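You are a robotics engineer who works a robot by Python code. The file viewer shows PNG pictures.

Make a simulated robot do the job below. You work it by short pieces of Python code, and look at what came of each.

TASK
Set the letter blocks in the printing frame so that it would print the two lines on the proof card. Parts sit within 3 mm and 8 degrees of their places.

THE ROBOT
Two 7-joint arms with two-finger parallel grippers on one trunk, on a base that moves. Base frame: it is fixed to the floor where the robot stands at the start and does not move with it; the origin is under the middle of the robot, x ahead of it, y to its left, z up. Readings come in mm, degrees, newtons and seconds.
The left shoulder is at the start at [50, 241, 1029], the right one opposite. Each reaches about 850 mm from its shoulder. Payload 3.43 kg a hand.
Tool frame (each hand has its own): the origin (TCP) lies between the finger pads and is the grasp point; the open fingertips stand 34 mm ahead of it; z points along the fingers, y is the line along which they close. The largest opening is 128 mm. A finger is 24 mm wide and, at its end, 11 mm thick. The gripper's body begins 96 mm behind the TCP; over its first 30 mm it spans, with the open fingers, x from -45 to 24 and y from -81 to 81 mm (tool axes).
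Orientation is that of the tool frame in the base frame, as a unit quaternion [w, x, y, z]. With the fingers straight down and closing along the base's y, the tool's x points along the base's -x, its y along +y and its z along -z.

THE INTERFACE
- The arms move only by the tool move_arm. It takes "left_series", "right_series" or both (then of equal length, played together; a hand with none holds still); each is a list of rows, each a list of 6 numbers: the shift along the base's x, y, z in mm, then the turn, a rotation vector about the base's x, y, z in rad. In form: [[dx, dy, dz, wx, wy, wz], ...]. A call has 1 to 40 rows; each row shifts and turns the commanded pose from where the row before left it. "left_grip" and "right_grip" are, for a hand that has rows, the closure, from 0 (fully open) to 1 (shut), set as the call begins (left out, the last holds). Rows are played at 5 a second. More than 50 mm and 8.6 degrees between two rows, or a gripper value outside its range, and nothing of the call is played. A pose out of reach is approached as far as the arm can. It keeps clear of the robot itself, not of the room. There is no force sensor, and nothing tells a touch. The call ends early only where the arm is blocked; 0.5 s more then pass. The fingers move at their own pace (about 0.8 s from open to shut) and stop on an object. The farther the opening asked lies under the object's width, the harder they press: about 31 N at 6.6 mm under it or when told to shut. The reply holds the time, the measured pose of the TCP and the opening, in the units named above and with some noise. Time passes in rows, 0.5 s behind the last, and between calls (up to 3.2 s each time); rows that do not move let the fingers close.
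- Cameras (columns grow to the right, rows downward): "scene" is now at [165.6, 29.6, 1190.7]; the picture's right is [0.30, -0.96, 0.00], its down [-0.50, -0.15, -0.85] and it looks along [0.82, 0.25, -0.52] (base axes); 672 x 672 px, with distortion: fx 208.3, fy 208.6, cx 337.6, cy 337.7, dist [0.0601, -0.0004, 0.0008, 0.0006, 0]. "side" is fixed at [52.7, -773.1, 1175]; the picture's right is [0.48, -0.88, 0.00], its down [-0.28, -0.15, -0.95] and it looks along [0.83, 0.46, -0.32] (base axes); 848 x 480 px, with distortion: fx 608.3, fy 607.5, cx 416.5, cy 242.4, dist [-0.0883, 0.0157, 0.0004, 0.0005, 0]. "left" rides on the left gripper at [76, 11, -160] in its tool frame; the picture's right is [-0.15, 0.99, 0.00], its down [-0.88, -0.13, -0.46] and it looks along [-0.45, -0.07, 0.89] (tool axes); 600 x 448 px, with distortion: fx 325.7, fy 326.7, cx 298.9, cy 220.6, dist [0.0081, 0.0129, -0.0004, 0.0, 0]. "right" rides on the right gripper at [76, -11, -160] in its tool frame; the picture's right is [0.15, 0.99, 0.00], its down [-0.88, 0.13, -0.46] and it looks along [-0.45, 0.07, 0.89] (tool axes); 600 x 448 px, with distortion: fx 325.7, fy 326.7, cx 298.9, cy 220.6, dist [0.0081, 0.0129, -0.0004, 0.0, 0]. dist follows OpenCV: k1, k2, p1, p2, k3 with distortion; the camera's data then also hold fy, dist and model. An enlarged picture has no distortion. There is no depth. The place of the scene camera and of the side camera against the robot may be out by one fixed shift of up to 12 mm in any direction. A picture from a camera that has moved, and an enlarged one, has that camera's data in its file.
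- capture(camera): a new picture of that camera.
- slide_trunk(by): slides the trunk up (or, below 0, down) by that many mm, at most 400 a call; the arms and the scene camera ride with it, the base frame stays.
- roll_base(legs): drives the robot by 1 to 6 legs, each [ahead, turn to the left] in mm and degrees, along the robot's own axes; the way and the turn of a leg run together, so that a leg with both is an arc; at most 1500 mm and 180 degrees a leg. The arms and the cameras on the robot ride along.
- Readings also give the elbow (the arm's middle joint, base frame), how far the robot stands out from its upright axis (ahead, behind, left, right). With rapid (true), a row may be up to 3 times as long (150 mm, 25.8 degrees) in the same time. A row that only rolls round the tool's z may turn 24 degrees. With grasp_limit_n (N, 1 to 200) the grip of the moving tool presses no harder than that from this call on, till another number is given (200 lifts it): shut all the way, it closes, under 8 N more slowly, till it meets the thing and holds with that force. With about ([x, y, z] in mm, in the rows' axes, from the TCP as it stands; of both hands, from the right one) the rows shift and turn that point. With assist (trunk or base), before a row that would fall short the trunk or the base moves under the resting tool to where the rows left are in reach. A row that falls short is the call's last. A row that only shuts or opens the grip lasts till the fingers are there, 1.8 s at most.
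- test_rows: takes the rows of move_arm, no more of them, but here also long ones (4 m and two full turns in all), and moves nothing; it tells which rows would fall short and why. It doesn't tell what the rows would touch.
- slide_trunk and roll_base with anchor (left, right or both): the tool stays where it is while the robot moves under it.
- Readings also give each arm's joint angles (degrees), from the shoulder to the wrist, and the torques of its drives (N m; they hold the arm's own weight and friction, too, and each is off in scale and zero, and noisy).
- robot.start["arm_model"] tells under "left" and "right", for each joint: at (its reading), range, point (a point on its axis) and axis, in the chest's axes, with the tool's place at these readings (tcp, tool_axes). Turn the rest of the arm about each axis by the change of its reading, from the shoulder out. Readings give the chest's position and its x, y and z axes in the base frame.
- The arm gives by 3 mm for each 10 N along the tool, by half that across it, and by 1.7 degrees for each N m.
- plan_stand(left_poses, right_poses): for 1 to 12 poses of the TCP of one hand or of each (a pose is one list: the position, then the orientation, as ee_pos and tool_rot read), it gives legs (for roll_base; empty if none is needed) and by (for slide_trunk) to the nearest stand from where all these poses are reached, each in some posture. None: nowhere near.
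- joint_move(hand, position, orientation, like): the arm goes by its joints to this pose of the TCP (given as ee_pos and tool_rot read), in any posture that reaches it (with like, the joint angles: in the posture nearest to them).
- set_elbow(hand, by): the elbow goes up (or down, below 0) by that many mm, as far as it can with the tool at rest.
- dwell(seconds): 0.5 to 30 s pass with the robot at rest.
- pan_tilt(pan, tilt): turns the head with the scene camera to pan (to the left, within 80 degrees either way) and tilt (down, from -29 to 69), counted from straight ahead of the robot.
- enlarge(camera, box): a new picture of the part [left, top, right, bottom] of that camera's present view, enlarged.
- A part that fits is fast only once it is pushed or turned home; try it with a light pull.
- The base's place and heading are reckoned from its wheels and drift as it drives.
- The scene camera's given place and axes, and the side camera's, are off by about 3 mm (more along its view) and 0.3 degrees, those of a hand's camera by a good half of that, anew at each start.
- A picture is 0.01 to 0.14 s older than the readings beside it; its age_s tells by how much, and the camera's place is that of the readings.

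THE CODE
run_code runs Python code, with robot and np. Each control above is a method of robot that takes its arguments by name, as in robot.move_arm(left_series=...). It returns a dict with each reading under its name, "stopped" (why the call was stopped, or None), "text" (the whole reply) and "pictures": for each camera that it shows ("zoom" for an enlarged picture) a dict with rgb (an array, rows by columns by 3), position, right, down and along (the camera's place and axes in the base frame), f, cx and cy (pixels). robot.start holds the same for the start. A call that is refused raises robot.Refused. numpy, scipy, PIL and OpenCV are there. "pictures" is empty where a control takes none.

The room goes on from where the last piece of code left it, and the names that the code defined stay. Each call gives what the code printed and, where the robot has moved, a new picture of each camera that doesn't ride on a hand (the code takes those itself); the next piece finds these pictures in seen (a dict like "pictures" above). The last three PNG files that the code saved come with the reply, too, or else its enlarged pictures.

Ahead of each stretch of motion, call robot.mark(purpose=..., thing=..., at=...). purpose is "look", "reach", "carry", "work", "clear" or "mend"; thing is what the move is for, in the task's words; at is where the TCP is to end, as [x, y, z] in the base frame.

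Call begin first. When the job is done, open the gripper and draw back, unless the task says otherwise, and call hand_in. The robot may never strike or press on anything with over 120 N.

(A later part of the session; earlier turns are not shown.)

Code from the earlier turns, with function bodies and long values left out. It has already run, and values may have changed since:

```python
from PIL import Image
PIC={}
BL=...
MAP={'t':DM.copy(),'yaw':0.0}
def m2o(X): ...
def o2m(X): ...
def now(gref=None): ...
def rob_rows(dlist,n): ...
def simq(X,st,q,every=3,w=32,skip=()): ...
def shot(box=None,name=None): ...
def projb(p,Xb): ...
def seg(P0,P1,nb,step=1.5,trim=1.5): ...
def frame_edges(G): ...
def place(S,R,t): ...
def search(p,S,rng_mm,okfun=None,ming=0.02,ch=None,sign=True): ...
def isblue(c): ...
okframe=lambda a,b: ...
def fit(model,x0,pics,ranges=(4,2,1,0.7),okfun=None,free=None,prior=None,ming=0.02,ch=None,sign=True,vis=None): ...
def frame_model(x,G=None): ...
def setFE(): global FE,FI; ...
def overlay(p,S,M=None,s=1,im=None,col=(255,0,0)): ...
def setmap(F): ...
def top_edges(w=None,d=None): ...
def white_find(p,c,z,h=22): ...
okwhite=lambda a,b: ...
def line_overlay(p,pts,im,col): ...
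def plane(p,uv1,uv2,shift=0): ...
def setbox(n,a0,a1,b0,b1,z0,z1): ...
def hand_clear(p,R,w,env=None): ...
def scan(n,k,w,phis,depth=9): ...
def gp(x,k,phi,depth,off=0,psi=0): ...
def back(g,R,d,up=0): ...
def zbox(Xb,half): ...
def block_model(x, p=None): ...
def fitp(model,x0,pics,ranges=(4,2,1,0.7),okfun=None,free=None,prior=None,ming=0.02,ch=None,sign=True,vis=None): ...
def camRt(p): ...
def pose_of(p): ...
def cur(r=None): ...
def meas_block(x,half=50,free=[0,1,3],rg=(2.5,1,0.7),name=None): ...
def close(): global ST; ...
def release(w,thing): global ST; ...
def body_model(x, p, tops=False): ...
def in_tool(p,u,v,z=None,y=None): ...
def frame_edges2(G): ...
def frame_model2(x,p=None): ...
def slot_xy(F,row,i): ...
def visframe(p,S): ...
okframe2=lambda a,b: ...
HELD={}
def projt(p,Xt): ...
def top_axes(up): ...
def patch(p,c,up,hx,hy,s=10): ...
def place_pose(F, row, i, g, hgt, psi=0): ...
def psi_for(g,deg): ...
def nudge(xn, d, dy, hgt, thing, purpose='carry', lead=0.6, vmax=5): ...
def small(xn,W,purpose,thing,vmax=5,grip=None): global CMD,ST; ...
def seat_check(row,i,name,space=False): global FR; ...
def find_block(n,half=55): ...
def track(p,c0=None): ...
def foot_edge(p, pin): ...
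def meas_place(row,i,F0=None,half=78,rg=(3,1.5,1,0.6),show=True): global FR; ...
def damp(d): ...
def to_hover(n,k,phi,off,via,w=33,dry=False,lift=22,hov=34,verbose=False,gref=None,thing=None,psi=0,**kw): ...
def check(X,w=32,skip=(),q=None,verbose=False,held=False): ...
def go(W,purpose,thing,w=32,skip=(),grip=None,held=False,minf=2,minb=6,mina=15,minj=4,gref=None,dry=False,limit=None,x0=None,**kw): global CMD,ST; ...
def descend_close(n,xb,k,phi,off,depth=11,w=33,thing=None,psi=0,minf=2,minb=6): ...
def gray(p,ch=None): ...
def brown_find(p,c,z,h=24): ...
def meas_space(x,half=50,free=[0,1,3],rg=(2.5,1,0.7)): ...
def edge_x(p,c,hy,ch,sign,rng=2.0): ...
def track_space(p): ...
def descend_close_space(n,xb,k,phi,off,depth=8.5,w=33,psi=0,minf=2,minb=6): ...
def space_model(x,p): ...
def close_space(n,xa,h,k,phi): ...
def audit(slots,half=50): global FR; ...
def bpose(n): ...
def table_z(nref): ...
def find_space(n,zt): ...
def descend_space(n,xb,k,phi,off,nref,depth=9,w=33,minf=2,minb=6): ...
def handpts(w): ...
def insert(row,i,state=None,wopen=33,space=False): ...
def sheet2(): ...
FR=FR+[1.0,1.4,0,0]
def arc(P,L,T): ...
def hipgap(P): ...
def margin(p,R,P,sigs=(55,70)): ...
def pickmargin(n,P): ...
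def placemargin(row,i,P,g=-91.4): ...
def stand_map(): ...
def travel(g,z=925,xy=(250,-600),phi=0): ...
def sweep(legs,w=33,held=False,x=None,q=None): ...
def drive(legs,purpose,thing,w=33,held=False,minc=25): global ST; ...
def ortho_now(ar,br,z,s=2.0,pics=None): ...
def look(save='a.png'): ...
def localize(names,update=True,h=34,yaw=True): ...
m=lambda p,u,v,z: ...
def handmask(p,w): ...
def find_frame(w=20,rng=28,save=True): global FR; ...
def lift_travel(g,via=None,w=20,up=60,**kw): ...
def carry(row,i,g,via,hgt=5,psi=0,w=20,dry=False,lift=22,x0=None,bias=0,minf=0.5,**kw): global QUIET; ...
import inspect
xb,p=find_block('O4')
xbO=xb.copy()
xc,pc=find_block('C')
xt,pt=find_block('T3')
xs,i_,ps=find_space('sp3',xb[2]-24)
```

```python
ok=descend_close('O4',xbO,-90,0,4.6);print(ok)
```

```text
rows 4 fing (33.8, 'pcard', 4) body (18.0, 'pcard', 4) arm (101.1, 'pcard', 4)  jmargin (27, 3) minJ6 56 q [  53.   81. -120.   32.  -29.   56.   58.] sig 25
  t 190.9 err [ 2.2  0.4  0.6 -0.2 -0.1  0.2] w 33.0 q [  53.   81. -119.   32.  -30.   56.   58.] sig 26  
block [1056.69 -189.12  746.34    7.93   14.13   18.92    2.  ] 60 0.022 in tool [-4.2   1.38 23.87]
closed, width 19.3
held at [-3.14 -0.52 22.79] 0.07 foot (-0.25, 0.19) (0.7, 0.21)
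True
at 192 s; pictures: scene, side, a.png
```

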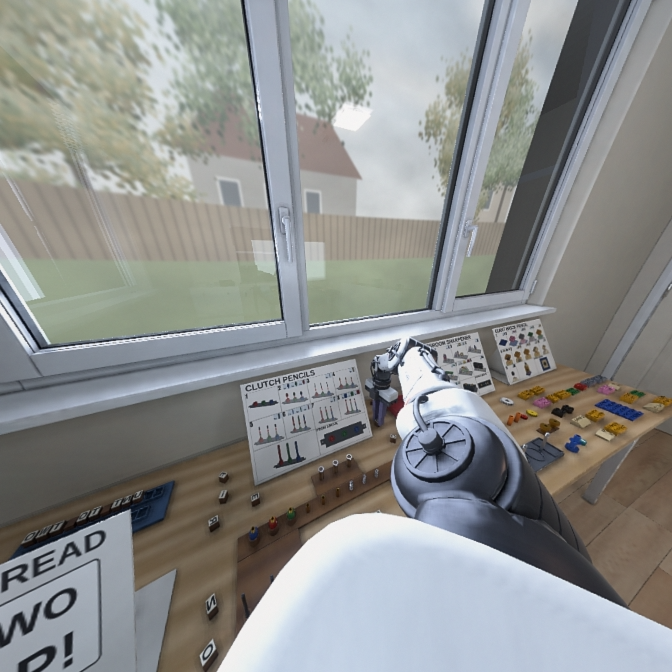

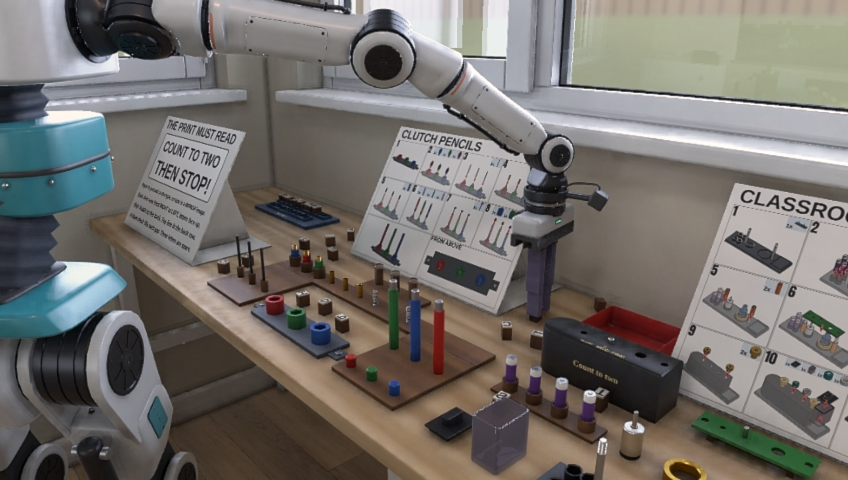

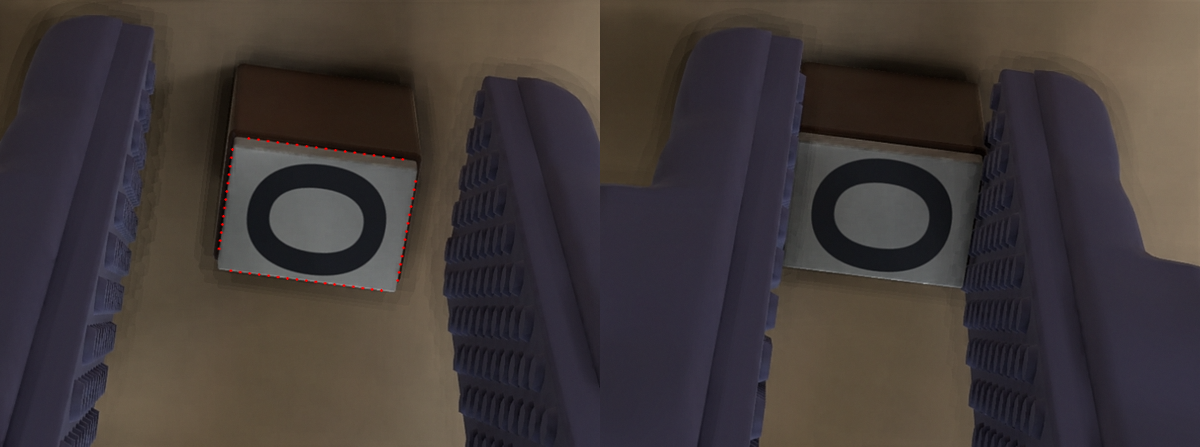

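```python
def ret_leg(Pt=(412,305,89.5)):
    P=stand_map();T=Pt[2]-P[2];Ls=np.arange(-700,700,2.);e=[np.linalg.norm((arc(P,L,T)-Pt)[:2]*[2,1]) for L in Ls];L=Ls[int(np.argmin(e))]
    print('leg',L,round(T,1),'ends',arc(P,L,T).round());return [[float(L),float(round(T,1))]]
x0=now(-82)
W=[x0+[-1,-1,40,0,0,0],[990,-140,892,-81,0,0],travel(-80,xy=(250,-592))]
X=go(W,'carry','letter block O',w=20,skip=['O4'],held=True,x0=x0,dry=True);o=check(X,20,['O4'],held=True)
legs=ret_leg();sweep(legs,20,True,x=X[-1],q=o[-1])
```

```text
rows 11 fing (29.5, 'pcard', 4) body (17.5, 'pcard', 0) arm (99.7, 'pcard', 0) ('held', (35.5, 'pcard', 4)) jmargin (28, 3) minJ6 56 q [ 70. 111. -85. 104. -86.  74. 117.] sig 75
rows 11 fing (29.5, 'pcard', 4) body (17.5, 'pcard', 0) arm (99.7, 'pcard', 0) ('held', (35.5, 'pcard', 4)) jmargin (28, 3) minJ6 56 q [ 70. 111. -85. 104. -86.  74. 117.] sig 75
leg 68.0 44.8 ends [407. 313.  90.]
sweep [(49.1, 'pcard'), (59.2, 'card'), (166.7, 'sill'), (261.3, 'lsill'), (50, 'hip')] end [407. 313.  89.] hand [1002.  558.  930.]
at 192 s; pictures: none, as the robot has not moved
```

```python
go(W,'carry','letter block O',w=20,skip=['O4'],held=True,x0=x0)
drive([[62,44.8]],'carry','letter block O',w=20,held=True)
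find_frame();FR[2]=740.5;setmap(FR)
```

```text
rows 11 fing (29.5, 'pcard', 4) body (17.5, 'pcard', 0) arm (99.7, 'pcard', 0) ('held', (35.5, 'pcard', 4)) jmargin (28, 3) minJ6 56 q [ 70. 111. -85. 104. -86.  74. 117.] sig 75
  t 194.6 err [-2.   0.5 -0.7 -0.  -0.4 -0.3] w 19.3 q [ 64. 111. -82. 104. -85.  72. 117.] sig 73  
sweep [(51.7, 'pcard'), (56.0, 'card'), (167.4, 'card'), (262.2, 'lsill'), (51, 'hip')] end [406. 308.  89.] hand [998. 550. 929.]
drove t 197.1 None [] stand [404.5 306.1  89.1]
coarse -4.0 -4.0 blue px 19541 frame [1115.13  626.46  741.35   -2.67] vs odometry [-4.5 -4.   1.2 -0.3] 330 0.037
stand [410.9 306.2  89.4]
at 197 s; pictures: scene, side, a.png
```

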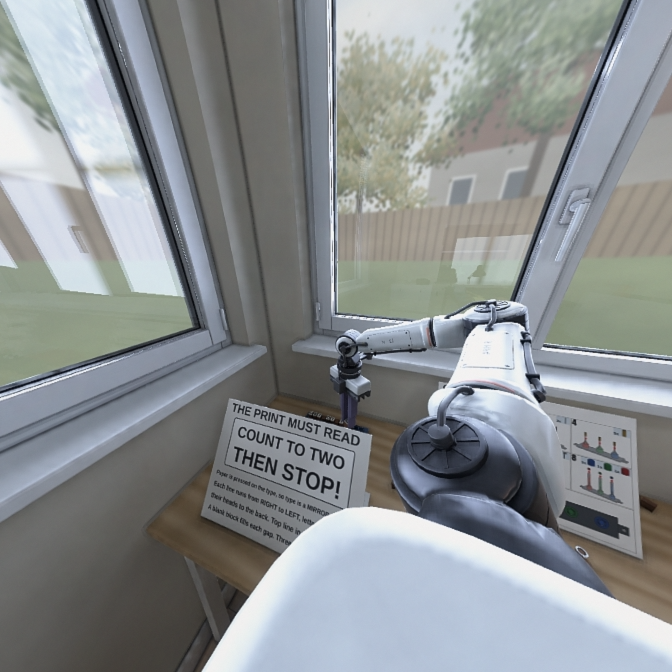

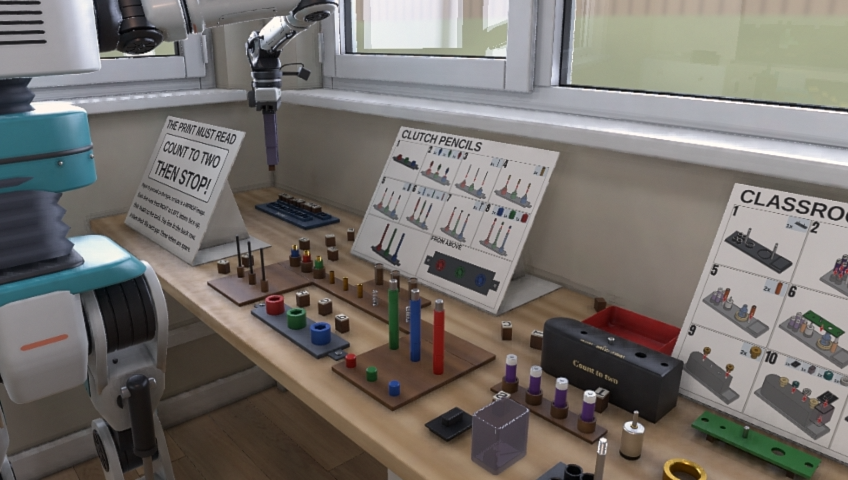

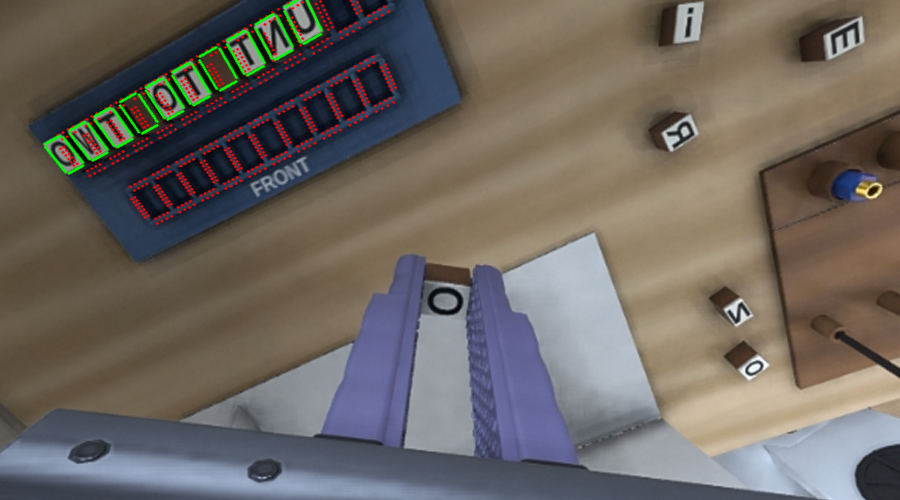

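```python
g=FR[3]-90
carry('B',1,g,[[1070,535,850,-72,0,0]],psi=psi_for(g,1),lift=0,bias=-1,x0=now(-35),hgt=6)
st=meas_place('B',1)
```

```text
rows 17 fing (4.2, 'set_B2', 17) body (15.4, 'sill', 15) arm (34.2, 'sill', 17) ('held', (4.6, 'rowB', 17)) jmargin (20, 7) minJ6 54 q [ 58.  90. -99.  61. -68.  54. 145.] sig 53
  t 201.5 err [ 0.5  0.3 -1.7  0.2 -0.2  0.1] w 19.3 q [ 54.  90. -95.  61. -68.  54. 144.] sig 52  
frame [1117.44  626.78  739.1    -2.64] 99 0.037 | hand [-3.37 -0.53 23.03] slip [-0.23 -0.    0.24] 0.08 foot (-0.5, 1.15) | OFF [-1.76 -0.75  5.47] yaw 0.21 tilt [-0.18  1.08]
at 202 s; pictures: scene, side, a.png
```

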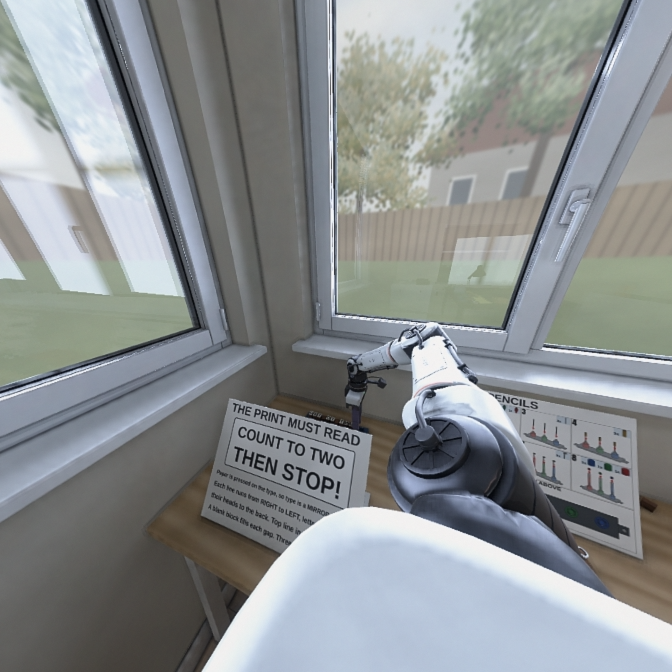

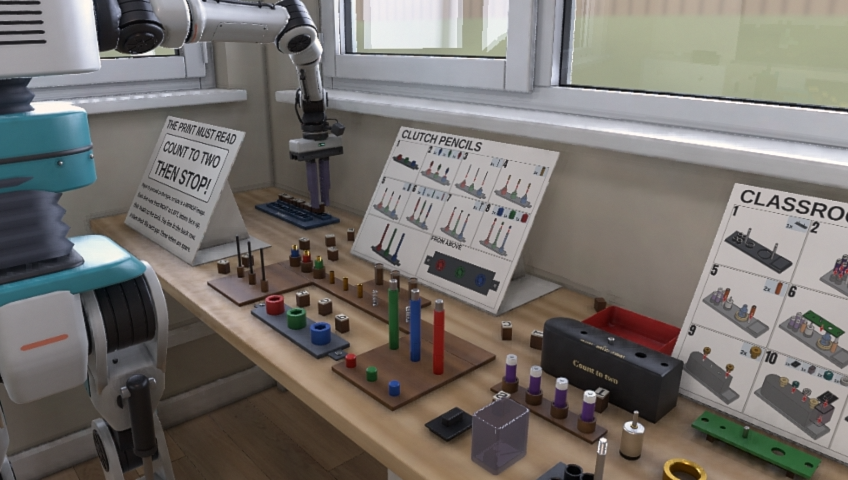

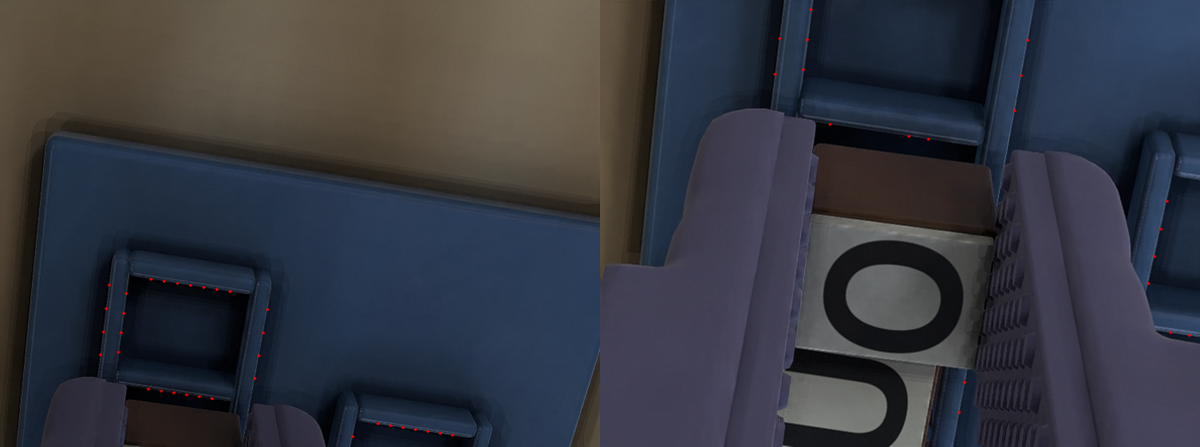

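```python
r=insert('B',1,st);print(r)
```

```text
frame [1117.47  625.9   739.59   -2.63] 94 0.063 | hand [-3.38 -0.52 23.04] slip [-0.01  0.    0.02] 0.07 foot (-0.5, 1.15) | OFF [-0.81 -0.39  1.56] yaw 0.24 tilt [-0.25  1.09]
frame [1117.5   625.8   739.73   -2.61] 91 0.048 | hand [-3.3  -0.53 22.88] slip [ 0.08 -0.   -0.17] 0.07 foot (-0.55, 1.28) | OFF [-0.86 -0.53  1.78] yaw 0.22 tilt [-0.26  1.07]
frame [1118.04  626.46  740.69   -2.65] 94 0.065 | hand [-3.36 -0.54 22.92] slip [-0.06 -0.01  0.04] 0.08 foot (-0.5, 1.18) | OFF [ 0.18 -0.19  1.85] yaw 0.22 tilt [-0.12  1.17]
frame [1117.18  625.58  739.88   -2.57] 78 0.032 | hand [-3.31 -0.52 22.84] slip [ 0.04  0.02 -0.08] 0.07 foot (0.25, 0.97) | OFF [ 0.76  0.21 -2.51] yaw 0.13 tilt [-0.24  1.08]
frame [1117.46  626.23  740.72   -2.6 ] 81 0.049 | hand [-3.32 -0.53 22.86] slip [-0.01 -0.    0.02] 0.07 foot (-1.55, 1.02) | OFF [ 0.32  0.12 -7.39] yaw 0.2 tilt [-0.33  1.  ]
opened 33.2
seated O4 offset [ 0.36  0.33 15.72] yaw 0.54 60 0.029
True
at 206 s; pictures: scene, side, a.png
```

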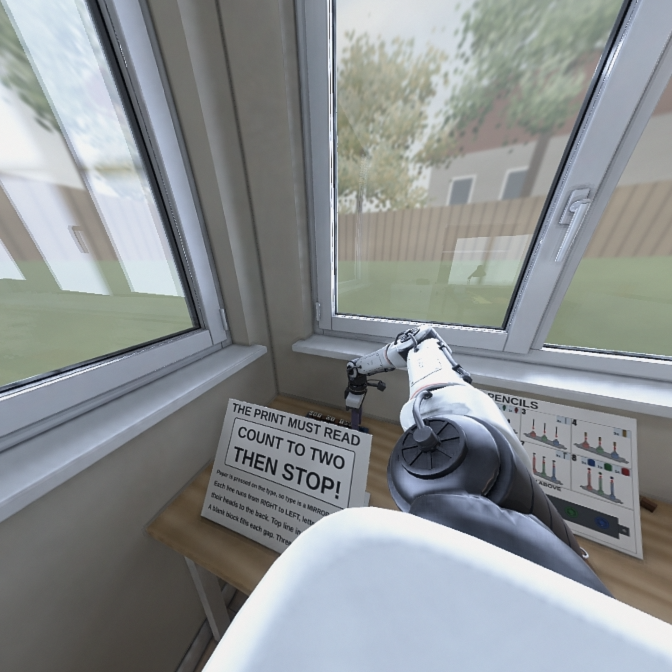

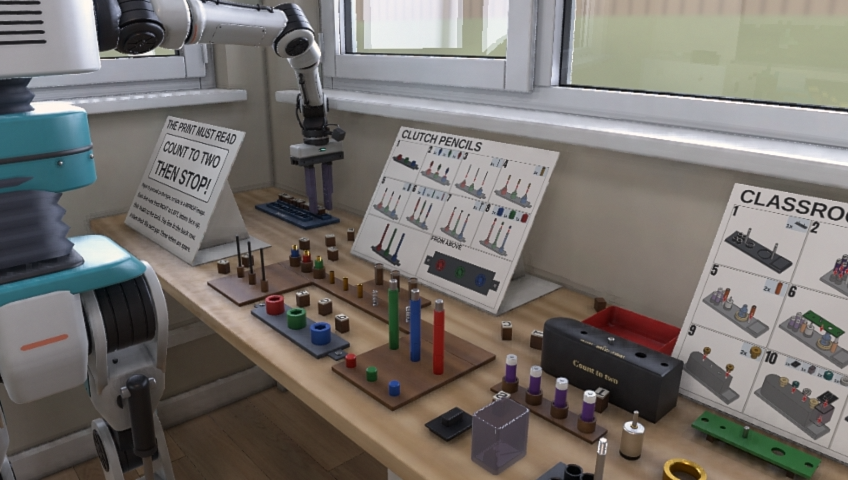

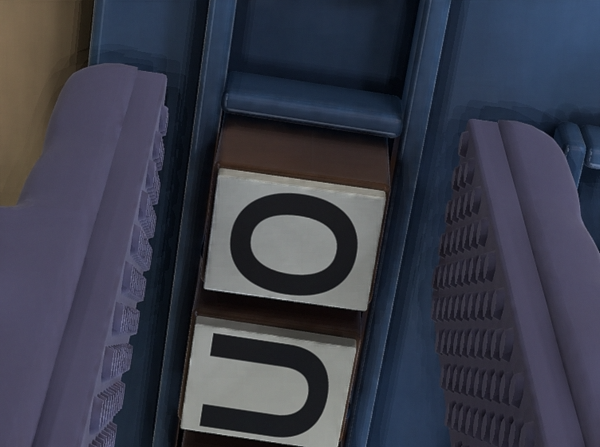

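```python
x0=now(-92)
W=[x0+[0,0,24,0,0,0],[1085,522,840,-78,0,0],travel(-40,xy=(250,-592))]
go(W,'reach','letter block C',x0=x0,minf=0.5)
drive([[-56,-44]],'reach','letter block C')
HELD.clear();p=look()
F=localize(['P','G','H'],update=False)
X=to_hover('C',-90,0,4.6,[[968,-125,885,-58,0,0]],lift=0,dry=True,verbose=True)
```

```text
rows 11 fing (3.4, 'set_B1', 0) body (15.2, 'sill', 0) arm (33.2, 'sill', 0)  jmargin (27, 7) minJ6 53 q [ 60. 111. -79. 104. -84.  71. 121.] sig 71
  t 208.3 err [-0.3 -0.  -2.1 -0.2  0.2  0.2] w 33.2 q [ 63. 111. -82. 104. -85.  71. 121.] sig 72  
sweep [(42.0, 'pcard'), (55.3, 'card'), (165.3, 'sill'), (261.4, 'lsill'), (49, 'hip')] end [387. 257.  45.] hand [984.  19. 927.]
drove t 210.9 None [] stand [387.6 257.8  45.3]
[974.   4. 924.] [-84.3   0.3   0.2]
map [-6.6  3.  -4.2] -0.92 stand [385.  258.5  45. ] resid {'P': [-0.1, -0.0], 'G': [0.2, 0.0], 'H': [-0.1, 0.0]}
rows 11 fing (17.6, 'T3', 10) body (57.7, 'pcard', 11) arm (172.9, 'pcard', 11)  jmargin (15, 3) minJ6 46 q [  78.  103. -132.   64.  -56.   46.   34.] sig 40
0 [974.   4. 924. -84.   0.   0.] (97.6, 'pcard') (126.1, 'pcard') (225.9, 'sill') [ 63. 111. -81. 104. -85.  71. 121.] sig 72 0
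1 [973. -16. 922. -80.   0.   0.] (97.7, 'pcard') (125.7, 'pcard') (227.1, 'sill') [ 63. 113. -83. 103. -83.  70. 114.] sig 70 0
2 [969. -75. 908. -68.   0.   0.] (92.4, 'pcard') (120.0, 'pcard') (224.2, 'sill') [ 64. 117. -89.  97. -81.  66.  91.] sig 66 0
3 [ 969. -145.  873.  -54.    0.    0.] (75.5, 'pcard') (104.9, 'pcard') (210.6, 'sill') [  66.  116. -100.   86.  -76.   60.   63.] sig 59 0
4 [ 973. -196.  818.  -45.    0.    0.] (42.8, 'T3') (80.0, 'pcard') (190.2, 'sill') [  72.  110. -116.   71.  -67.   53.   40.] sig 50 0
5 [ 973. -199.  775.  -44.    0.    0.] (17.6, 'T3') (60.3, 'pcard') (175.9, 'pcard') [  77.  104. -130.   65.  -58.   47.   35.] sig 41 0
rows 5 fing (17.6, 'T3', 5) body (60.3, 'pcard', 5) arm (175.9, 'pcard', 5)  jmargin (17, 3) minJ6 47 q [  77.  104. -130.   65.  -58.   47.   35.] sig 41
at 211 s; pictures: scene, side, a.png
```

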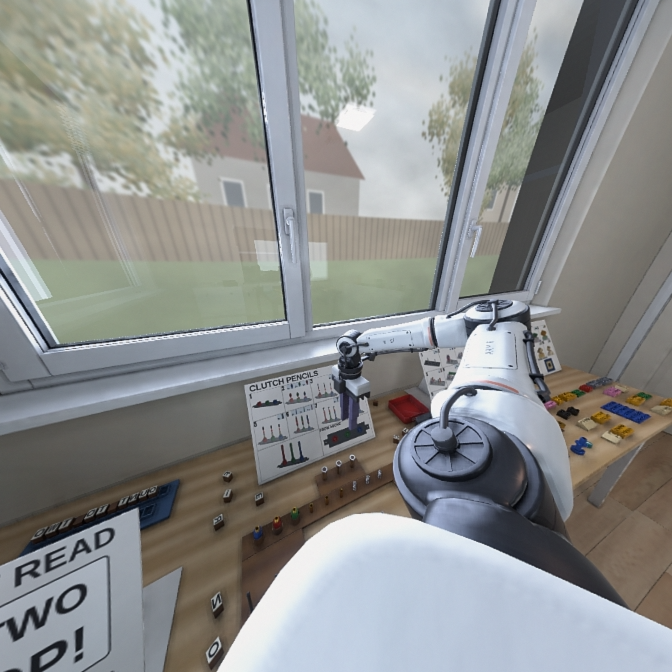

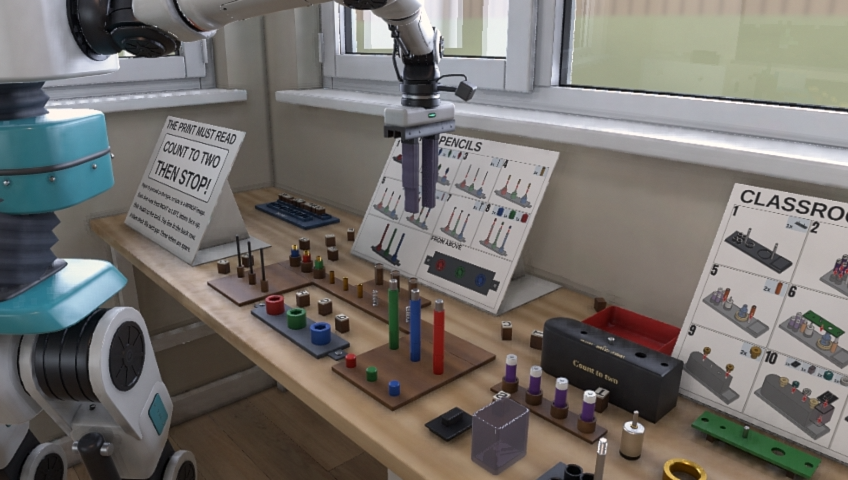

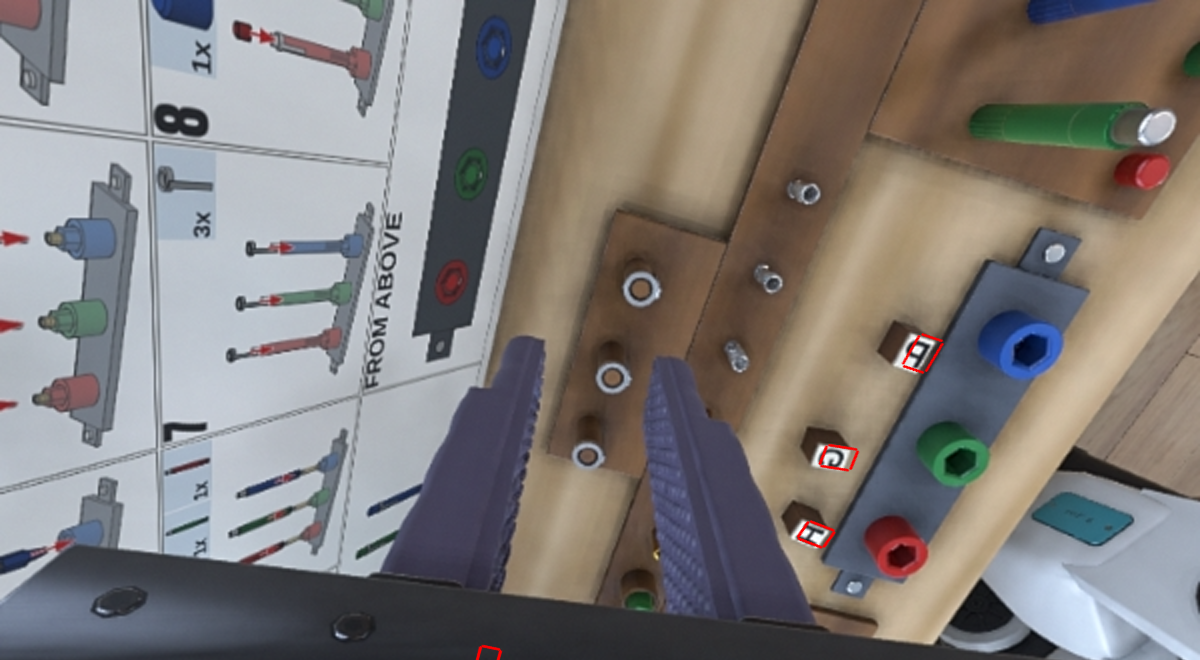

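```python
X=to_hover('C',-90,0,4.6,[[968,-125,885,-58,0,0]],lift=0,minf=10,minb=15)
xb,p=find_block('C');PIC['Chover']=shot();Image.fromarray(np.hstack([p['rgb'][:447],PIC['Chover']['rgb'][:447]])).save('a.png')
```

```text
rows 10 fing (23.3, 'C', 10) body (73.5, 'pcard', 10) arm (187.1, 'sill', 10)  jmargin (27, 3) minJ6 51 q [  74.  108. -120.   68.  -64.   51.   38.] sig 48
  t 213.8 err [ 0.6  1.1 -0.9 -0.3  0.1 -0.1] w 33.2 q [  74.  108. -120.   68.  -64.   51.   38.] sig 48  
found C [ 968.86 -196.18  745.83   45.29] vs map [-0.9 -0.5 -0.5 -0.3] 60 0.013
at 214 s; pictures: scene, side, a.png
```

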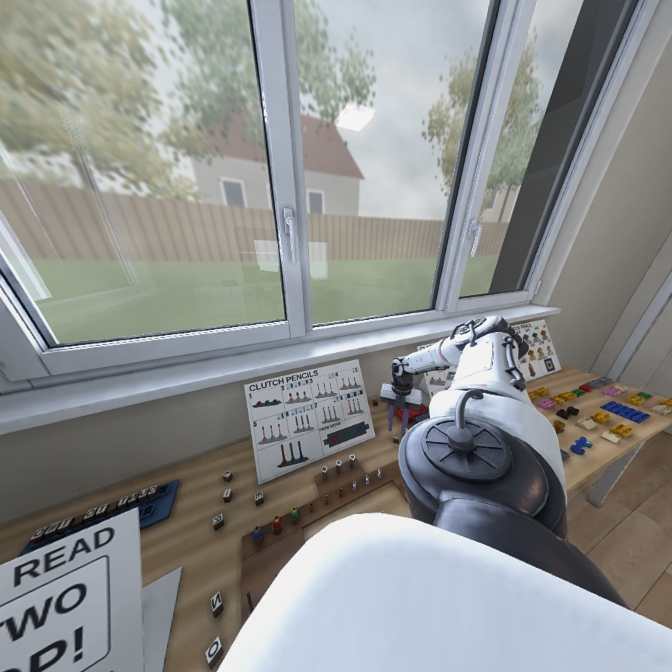

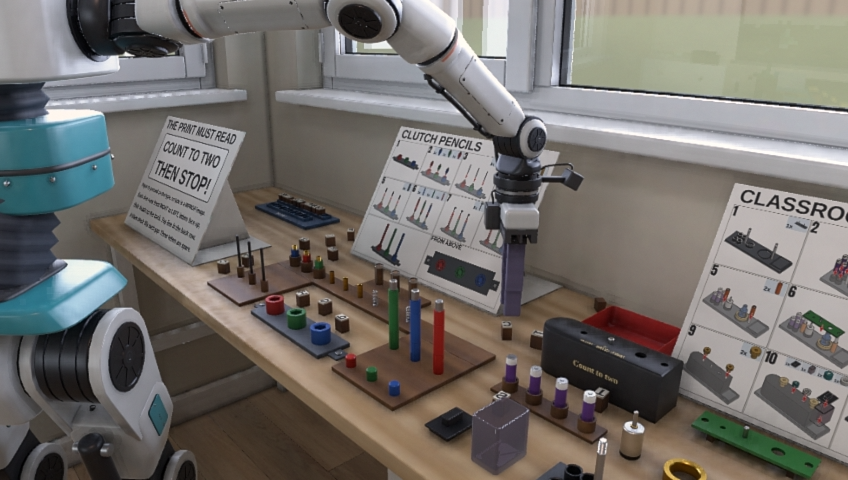

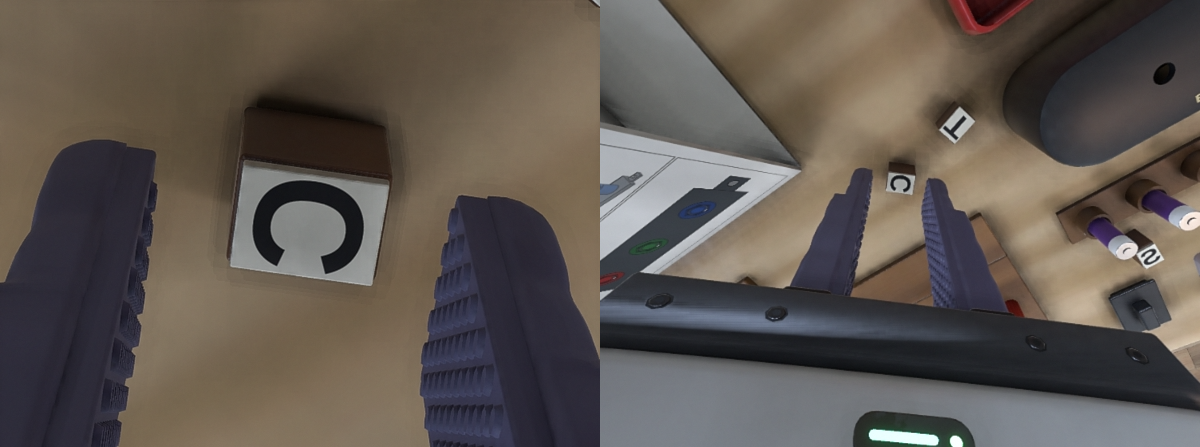

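```python
ok=descend_close('C',xb,-90,0,4.6);print(ok)
x0=now(-45)
W=[x0+[0,0,40,0,0,0],[970,-125,892,-62,0,0],travel(-80,xy=(250,-592))]
X=go(W,'carry','letter block C',w=20,skip=['C'],held=True,x0=x0,dry=True);o=check(X,20,['C'],held=True)
legs=ret_leg();sweep(legs,20,True,x=X[-1],q=o[-1])
```

```text
rows 4 fing (17.8, 'T3', 3) body (58.4, 'pcard', 4) arm (173.6, 'pcard', 4)  jmargin (16, 3) minJ6 46 q [  77.  103. -131.   64.  -56.   46.   34.] sig 40
  t 215.1 err [-0.6 -0.8 -0.3  0.  -0.2  0.1] w 33.2 q [  76.  104. -130.   64.  -56.   45.   34.] sig 40  
block [ 968.77 -196.49  744.82   45.41   14.13   18.92    2.  ] 60 0.022 in tool [-4.66 -0.73 23.71]
closed, width 19.1
held at [-4.49 -0.46 23.78] 0.08 foot (-0.15, 0.39) (-0.15, 0.46)
True
rows 11 fing (19.8, 'T3', 0) body (59.4, 'pcard', 0) arm (174.9, 'pcard', 0) ('held', (26.1, 'T3', 0)) jmargin (17, 3) minJ6 45 q [ 59. 111. -78. 104. -83.  70. 117.] sig 70
rows 11 fing (19.8, 'T3', 0) body (59.4, 'pcard', 0) arm (174.9, 'pcard', 0) ('held', (26.1, 'T3', 0)) jmargin (17, 3) minJ6 45 q [ 59. 111. -78. 104. -83.  70. 117.] sig 70
leg 62.0 44.5 ends [408. 314.  90.]
sweep [(47.8, 'pcard'), (58.7, 'card'), (167.0, 'sill'), (257.9, 'lsill'), (50, 'hip')] end [408. 314.  90.] hand [1002.  558.  929.]
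at 216 s; pictures: scene, side, a.png
```

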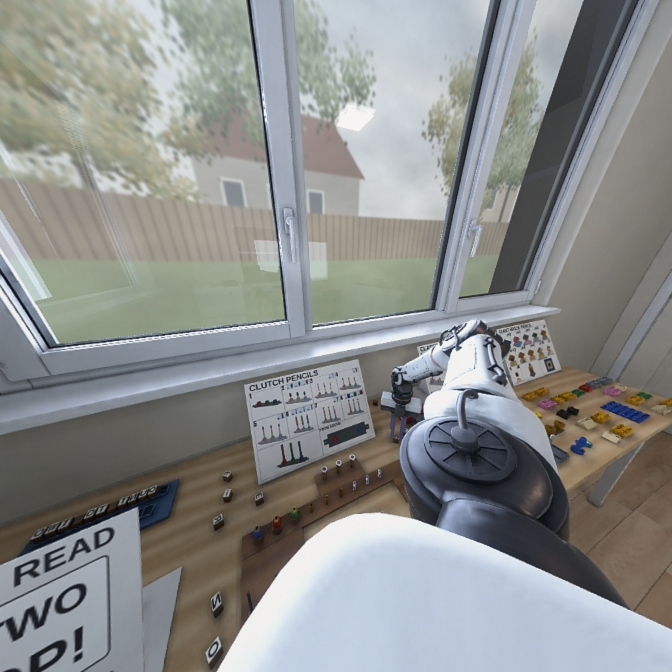

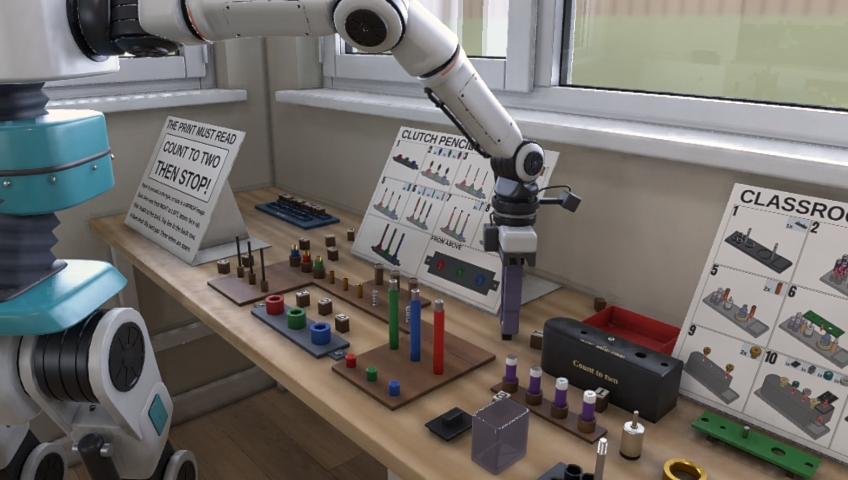

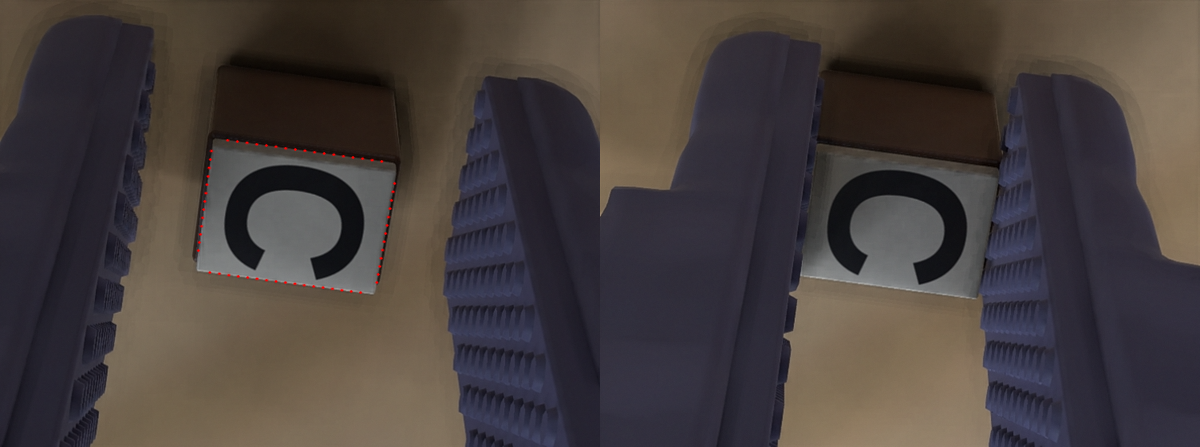

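```python
go(W,'carry','letter block C',w=20,skip=['C'],held=True,x0=x0)
drive([[56,44.5]],'carry','letter block C',w=20,held=True)
find_frame();FR[2]=740.5;setmap(FR)
g=FR[3]-90
carry('B',0,g,[[1070,520,850,-72,0,0]],psi=psi_for(g,1),lift=0,bias=-1,x0=now(-35),hgt=6)
st=meas_place('B',0)
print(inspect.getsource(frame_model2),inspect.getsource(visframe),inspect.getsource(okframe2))
```

```text
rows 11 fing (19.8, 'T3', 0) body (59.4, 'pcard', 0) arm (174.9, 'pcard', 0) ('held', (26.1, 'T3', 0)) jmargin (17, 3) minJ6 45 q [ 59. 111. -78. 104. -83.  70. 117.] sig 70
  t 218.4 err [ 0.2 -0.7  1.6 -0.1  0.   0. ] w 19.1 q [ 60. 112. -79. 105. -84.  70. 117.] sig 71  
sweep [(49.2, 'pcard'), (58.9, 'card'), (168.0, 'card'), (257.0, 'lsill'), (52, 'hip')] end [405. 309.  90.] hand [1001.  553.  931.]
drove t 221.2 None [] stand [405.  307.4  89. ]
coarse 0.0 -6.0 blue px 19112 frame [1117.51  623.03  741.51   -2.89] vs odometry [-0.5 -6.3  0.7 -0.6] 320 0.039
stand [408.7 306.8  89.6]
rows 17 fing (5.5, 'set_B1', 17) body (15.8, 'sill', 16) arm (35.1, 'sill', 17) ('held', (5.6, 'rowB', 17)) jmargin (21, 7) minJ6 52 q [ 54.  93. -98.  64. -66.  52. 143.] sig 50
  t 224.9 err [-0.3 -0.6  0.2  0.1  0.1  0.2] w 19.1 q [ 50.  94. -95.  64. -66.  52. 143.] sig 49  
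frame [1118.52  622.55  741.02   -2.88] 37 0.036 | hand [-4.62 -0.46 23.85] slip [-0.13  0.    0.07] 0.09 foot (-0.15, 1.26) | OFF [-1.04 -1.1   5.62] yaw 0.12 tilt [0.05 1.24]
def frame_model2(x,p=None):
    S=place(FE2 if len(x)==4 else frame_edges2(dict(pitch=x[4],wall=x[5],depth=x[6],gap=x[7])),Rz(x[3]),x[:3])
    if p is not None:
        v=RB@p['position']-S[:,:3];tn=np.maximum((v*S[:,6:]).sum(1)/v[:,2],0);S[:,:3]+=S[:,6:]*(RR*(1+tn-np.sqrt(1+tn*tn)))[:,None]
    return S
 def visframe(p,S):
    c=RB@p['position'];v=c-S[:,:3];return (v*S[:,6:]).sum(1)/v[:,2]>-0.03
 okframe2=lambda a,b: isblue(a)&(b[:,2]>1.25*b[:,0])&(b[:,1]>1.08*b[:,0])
at 225 s; pictures: scene, side, a.png
```

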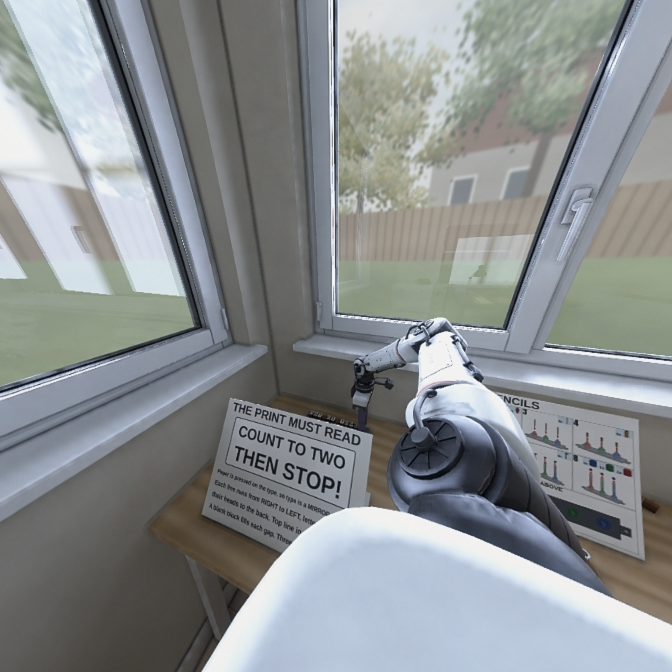

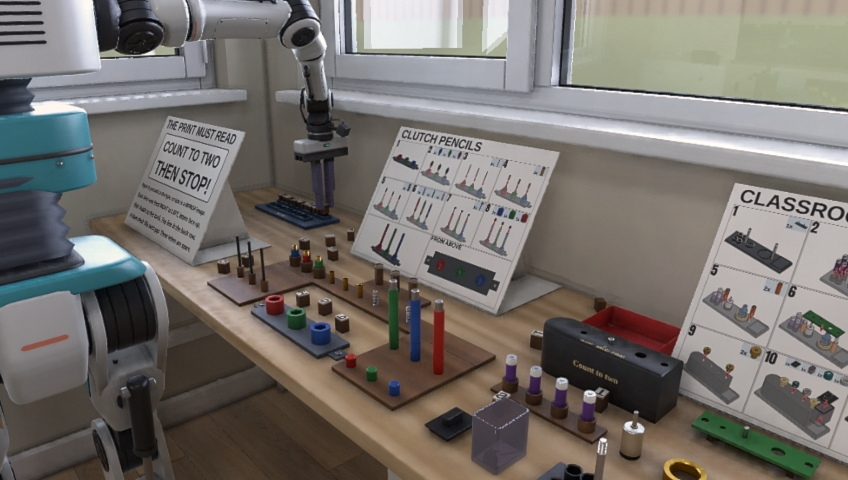

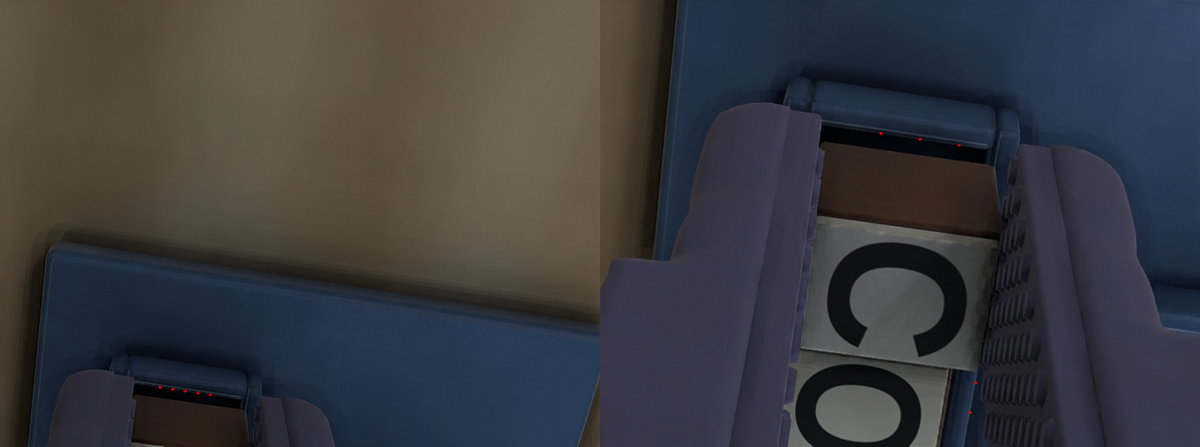

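```python
p=shot([150,60,480,306]); im=overlay(p,frame_model2(FR,p),None,2); Image.fromarray(im).save('a.png')
```

```text
at 225 s; pictures: a.png
```

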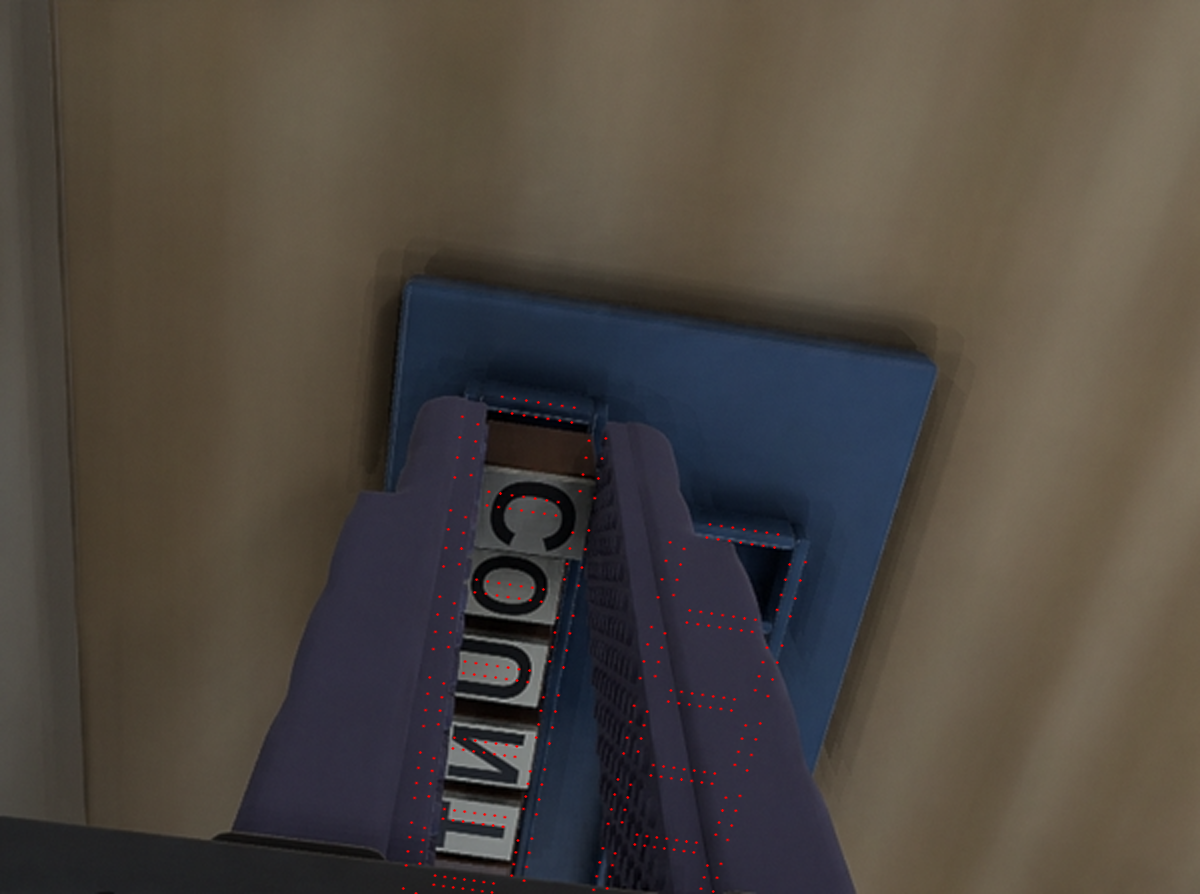

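```python
src=inspect.getsource(meas_place).replace("    F,inf=fitp(frame_model2,F0,ps,","    ps=ps+[shot(zbox(slot_xy(F0,r_,i_)+Rz(F0[3])@[da,db,0],hf)) for r_,i_,da,db,hf in EXTRA]\n    F,inf=fitp(frame_model2,F0,ps,")
EXTRA=[('F',0,-5,-3,50),('B',3,-10,0,50)]
SRC=globals().get('SRC',{});SRC['meas_place']=src;exec(src)
src=inspect.getsource(seat_check).replace("fitp(frame_model2,FR,[pa,pb],","fitp(frame_model2,FR,[pa,pb]+[shot(zbox(slot_xy(FR,r_,i_)+Rz(FR[3])@[da,db,0],hf)) for r_,i_,da,db,hf in EXTRA],");SRC['seat_check']=src;exec(src)
st=meas_place('B',0);st=meas_place('B',0)
print([m[2].sum() for m in st[3]['M']])
```

```text
frame [1118.5   622.56  741.05   -2.86] 64 0.028 | hand [-4.62 -0.46 23.84] slip [ 0. -0. -0.] 0.09 foot (-0.1, 1.3) | OFF [-1.05 -1.17  5.6 ] yaw 0.1 tilt [0.05 1.24]
frame [1118.5   622.56  741.05   -2.86] 66 0.031 | hand [-4.63 -0.46 23.85] slip [-0.    0.    0.01] 0.09 foot (-0.1, 1.3) | OFF [-1.05 -1.16  5.59] yaw 0.1 tilt [0.05 1.24]
[np.int64(7), np.int64(7), np.int64(28), np.int64(10), np.int64(14)]
at 225 s; pictures: a.png
```

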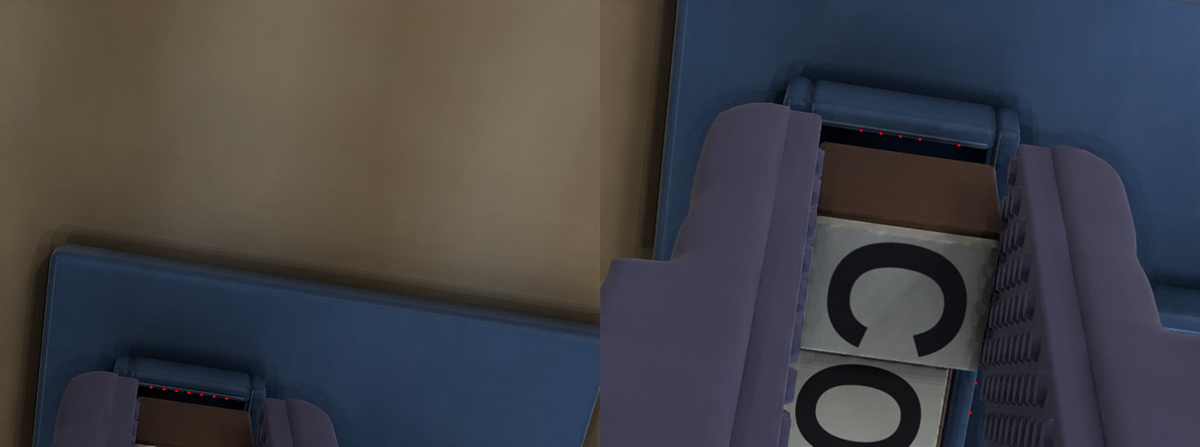

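```python
src=inspect.getsource(insert).replace("inf['n']>60","inf['n']>45");SRC['insert']=src;exec(src)
r=insert('B',0,st);print(r)
```

```text
frame [1119.2   622.91  741.4    -2.91] 62 0.039 | hand [-4.55 -0.46 23.69] slip [ 0.08 -0.   -0.16] 0.09 foot (-0.15, 1.29) | OFF [-0.77 -0.07  2.84] yaw 0.14 tilt [0.07 1.16]
frame [1119.35  623.42  740.35   -2.94] 51 0.023 | hand [-4.58 -0.46 23.68] slip [-0.03  0.01 -0.01] 0.09 foot (-0.15, 1.23) | OFF [-0.   -0.9   1.33] yaw 0.08 tilt [0.09 1.13]
frame [1119.47  623.93  739.56   -3.11] 61 0.056 | hand [-4.63 -0.46 23.86] slip [-0.05 -0.    0.18] 0.08 foot (-0.1, 1.35) | OFF [0.2  0.4  1.24] yaw 0.22 tilt [0.09 1.17]
frame [1119.06  623.2   740.1    -2.88] 47 0.012 | hand [-4.65 -0.46 23.89] slip [-0.02  0.    0.03] 0.09 foot (0.7, 1.0) | OFF [ 0.17  0.42 -3.08] yaw 0.03 tilt [0.13 1.23]
frame [1118.83  622.97  741.47   -3.01] 57 0.064 | hand [-4.64 -0.46 23.87] slip [ 0.01 -0.   -0.02] 0.08 foot (-0.9, 0.95) | OFF [-0.11  0.63 -7.61] yaw 0.2 tilt [0.08 1.18]
opened 33.1
seated C offset [-0.51  0.85 15.57] yaw -0.12 60 0.032
True
at 230 s; pictures: scene, side, a.png
```

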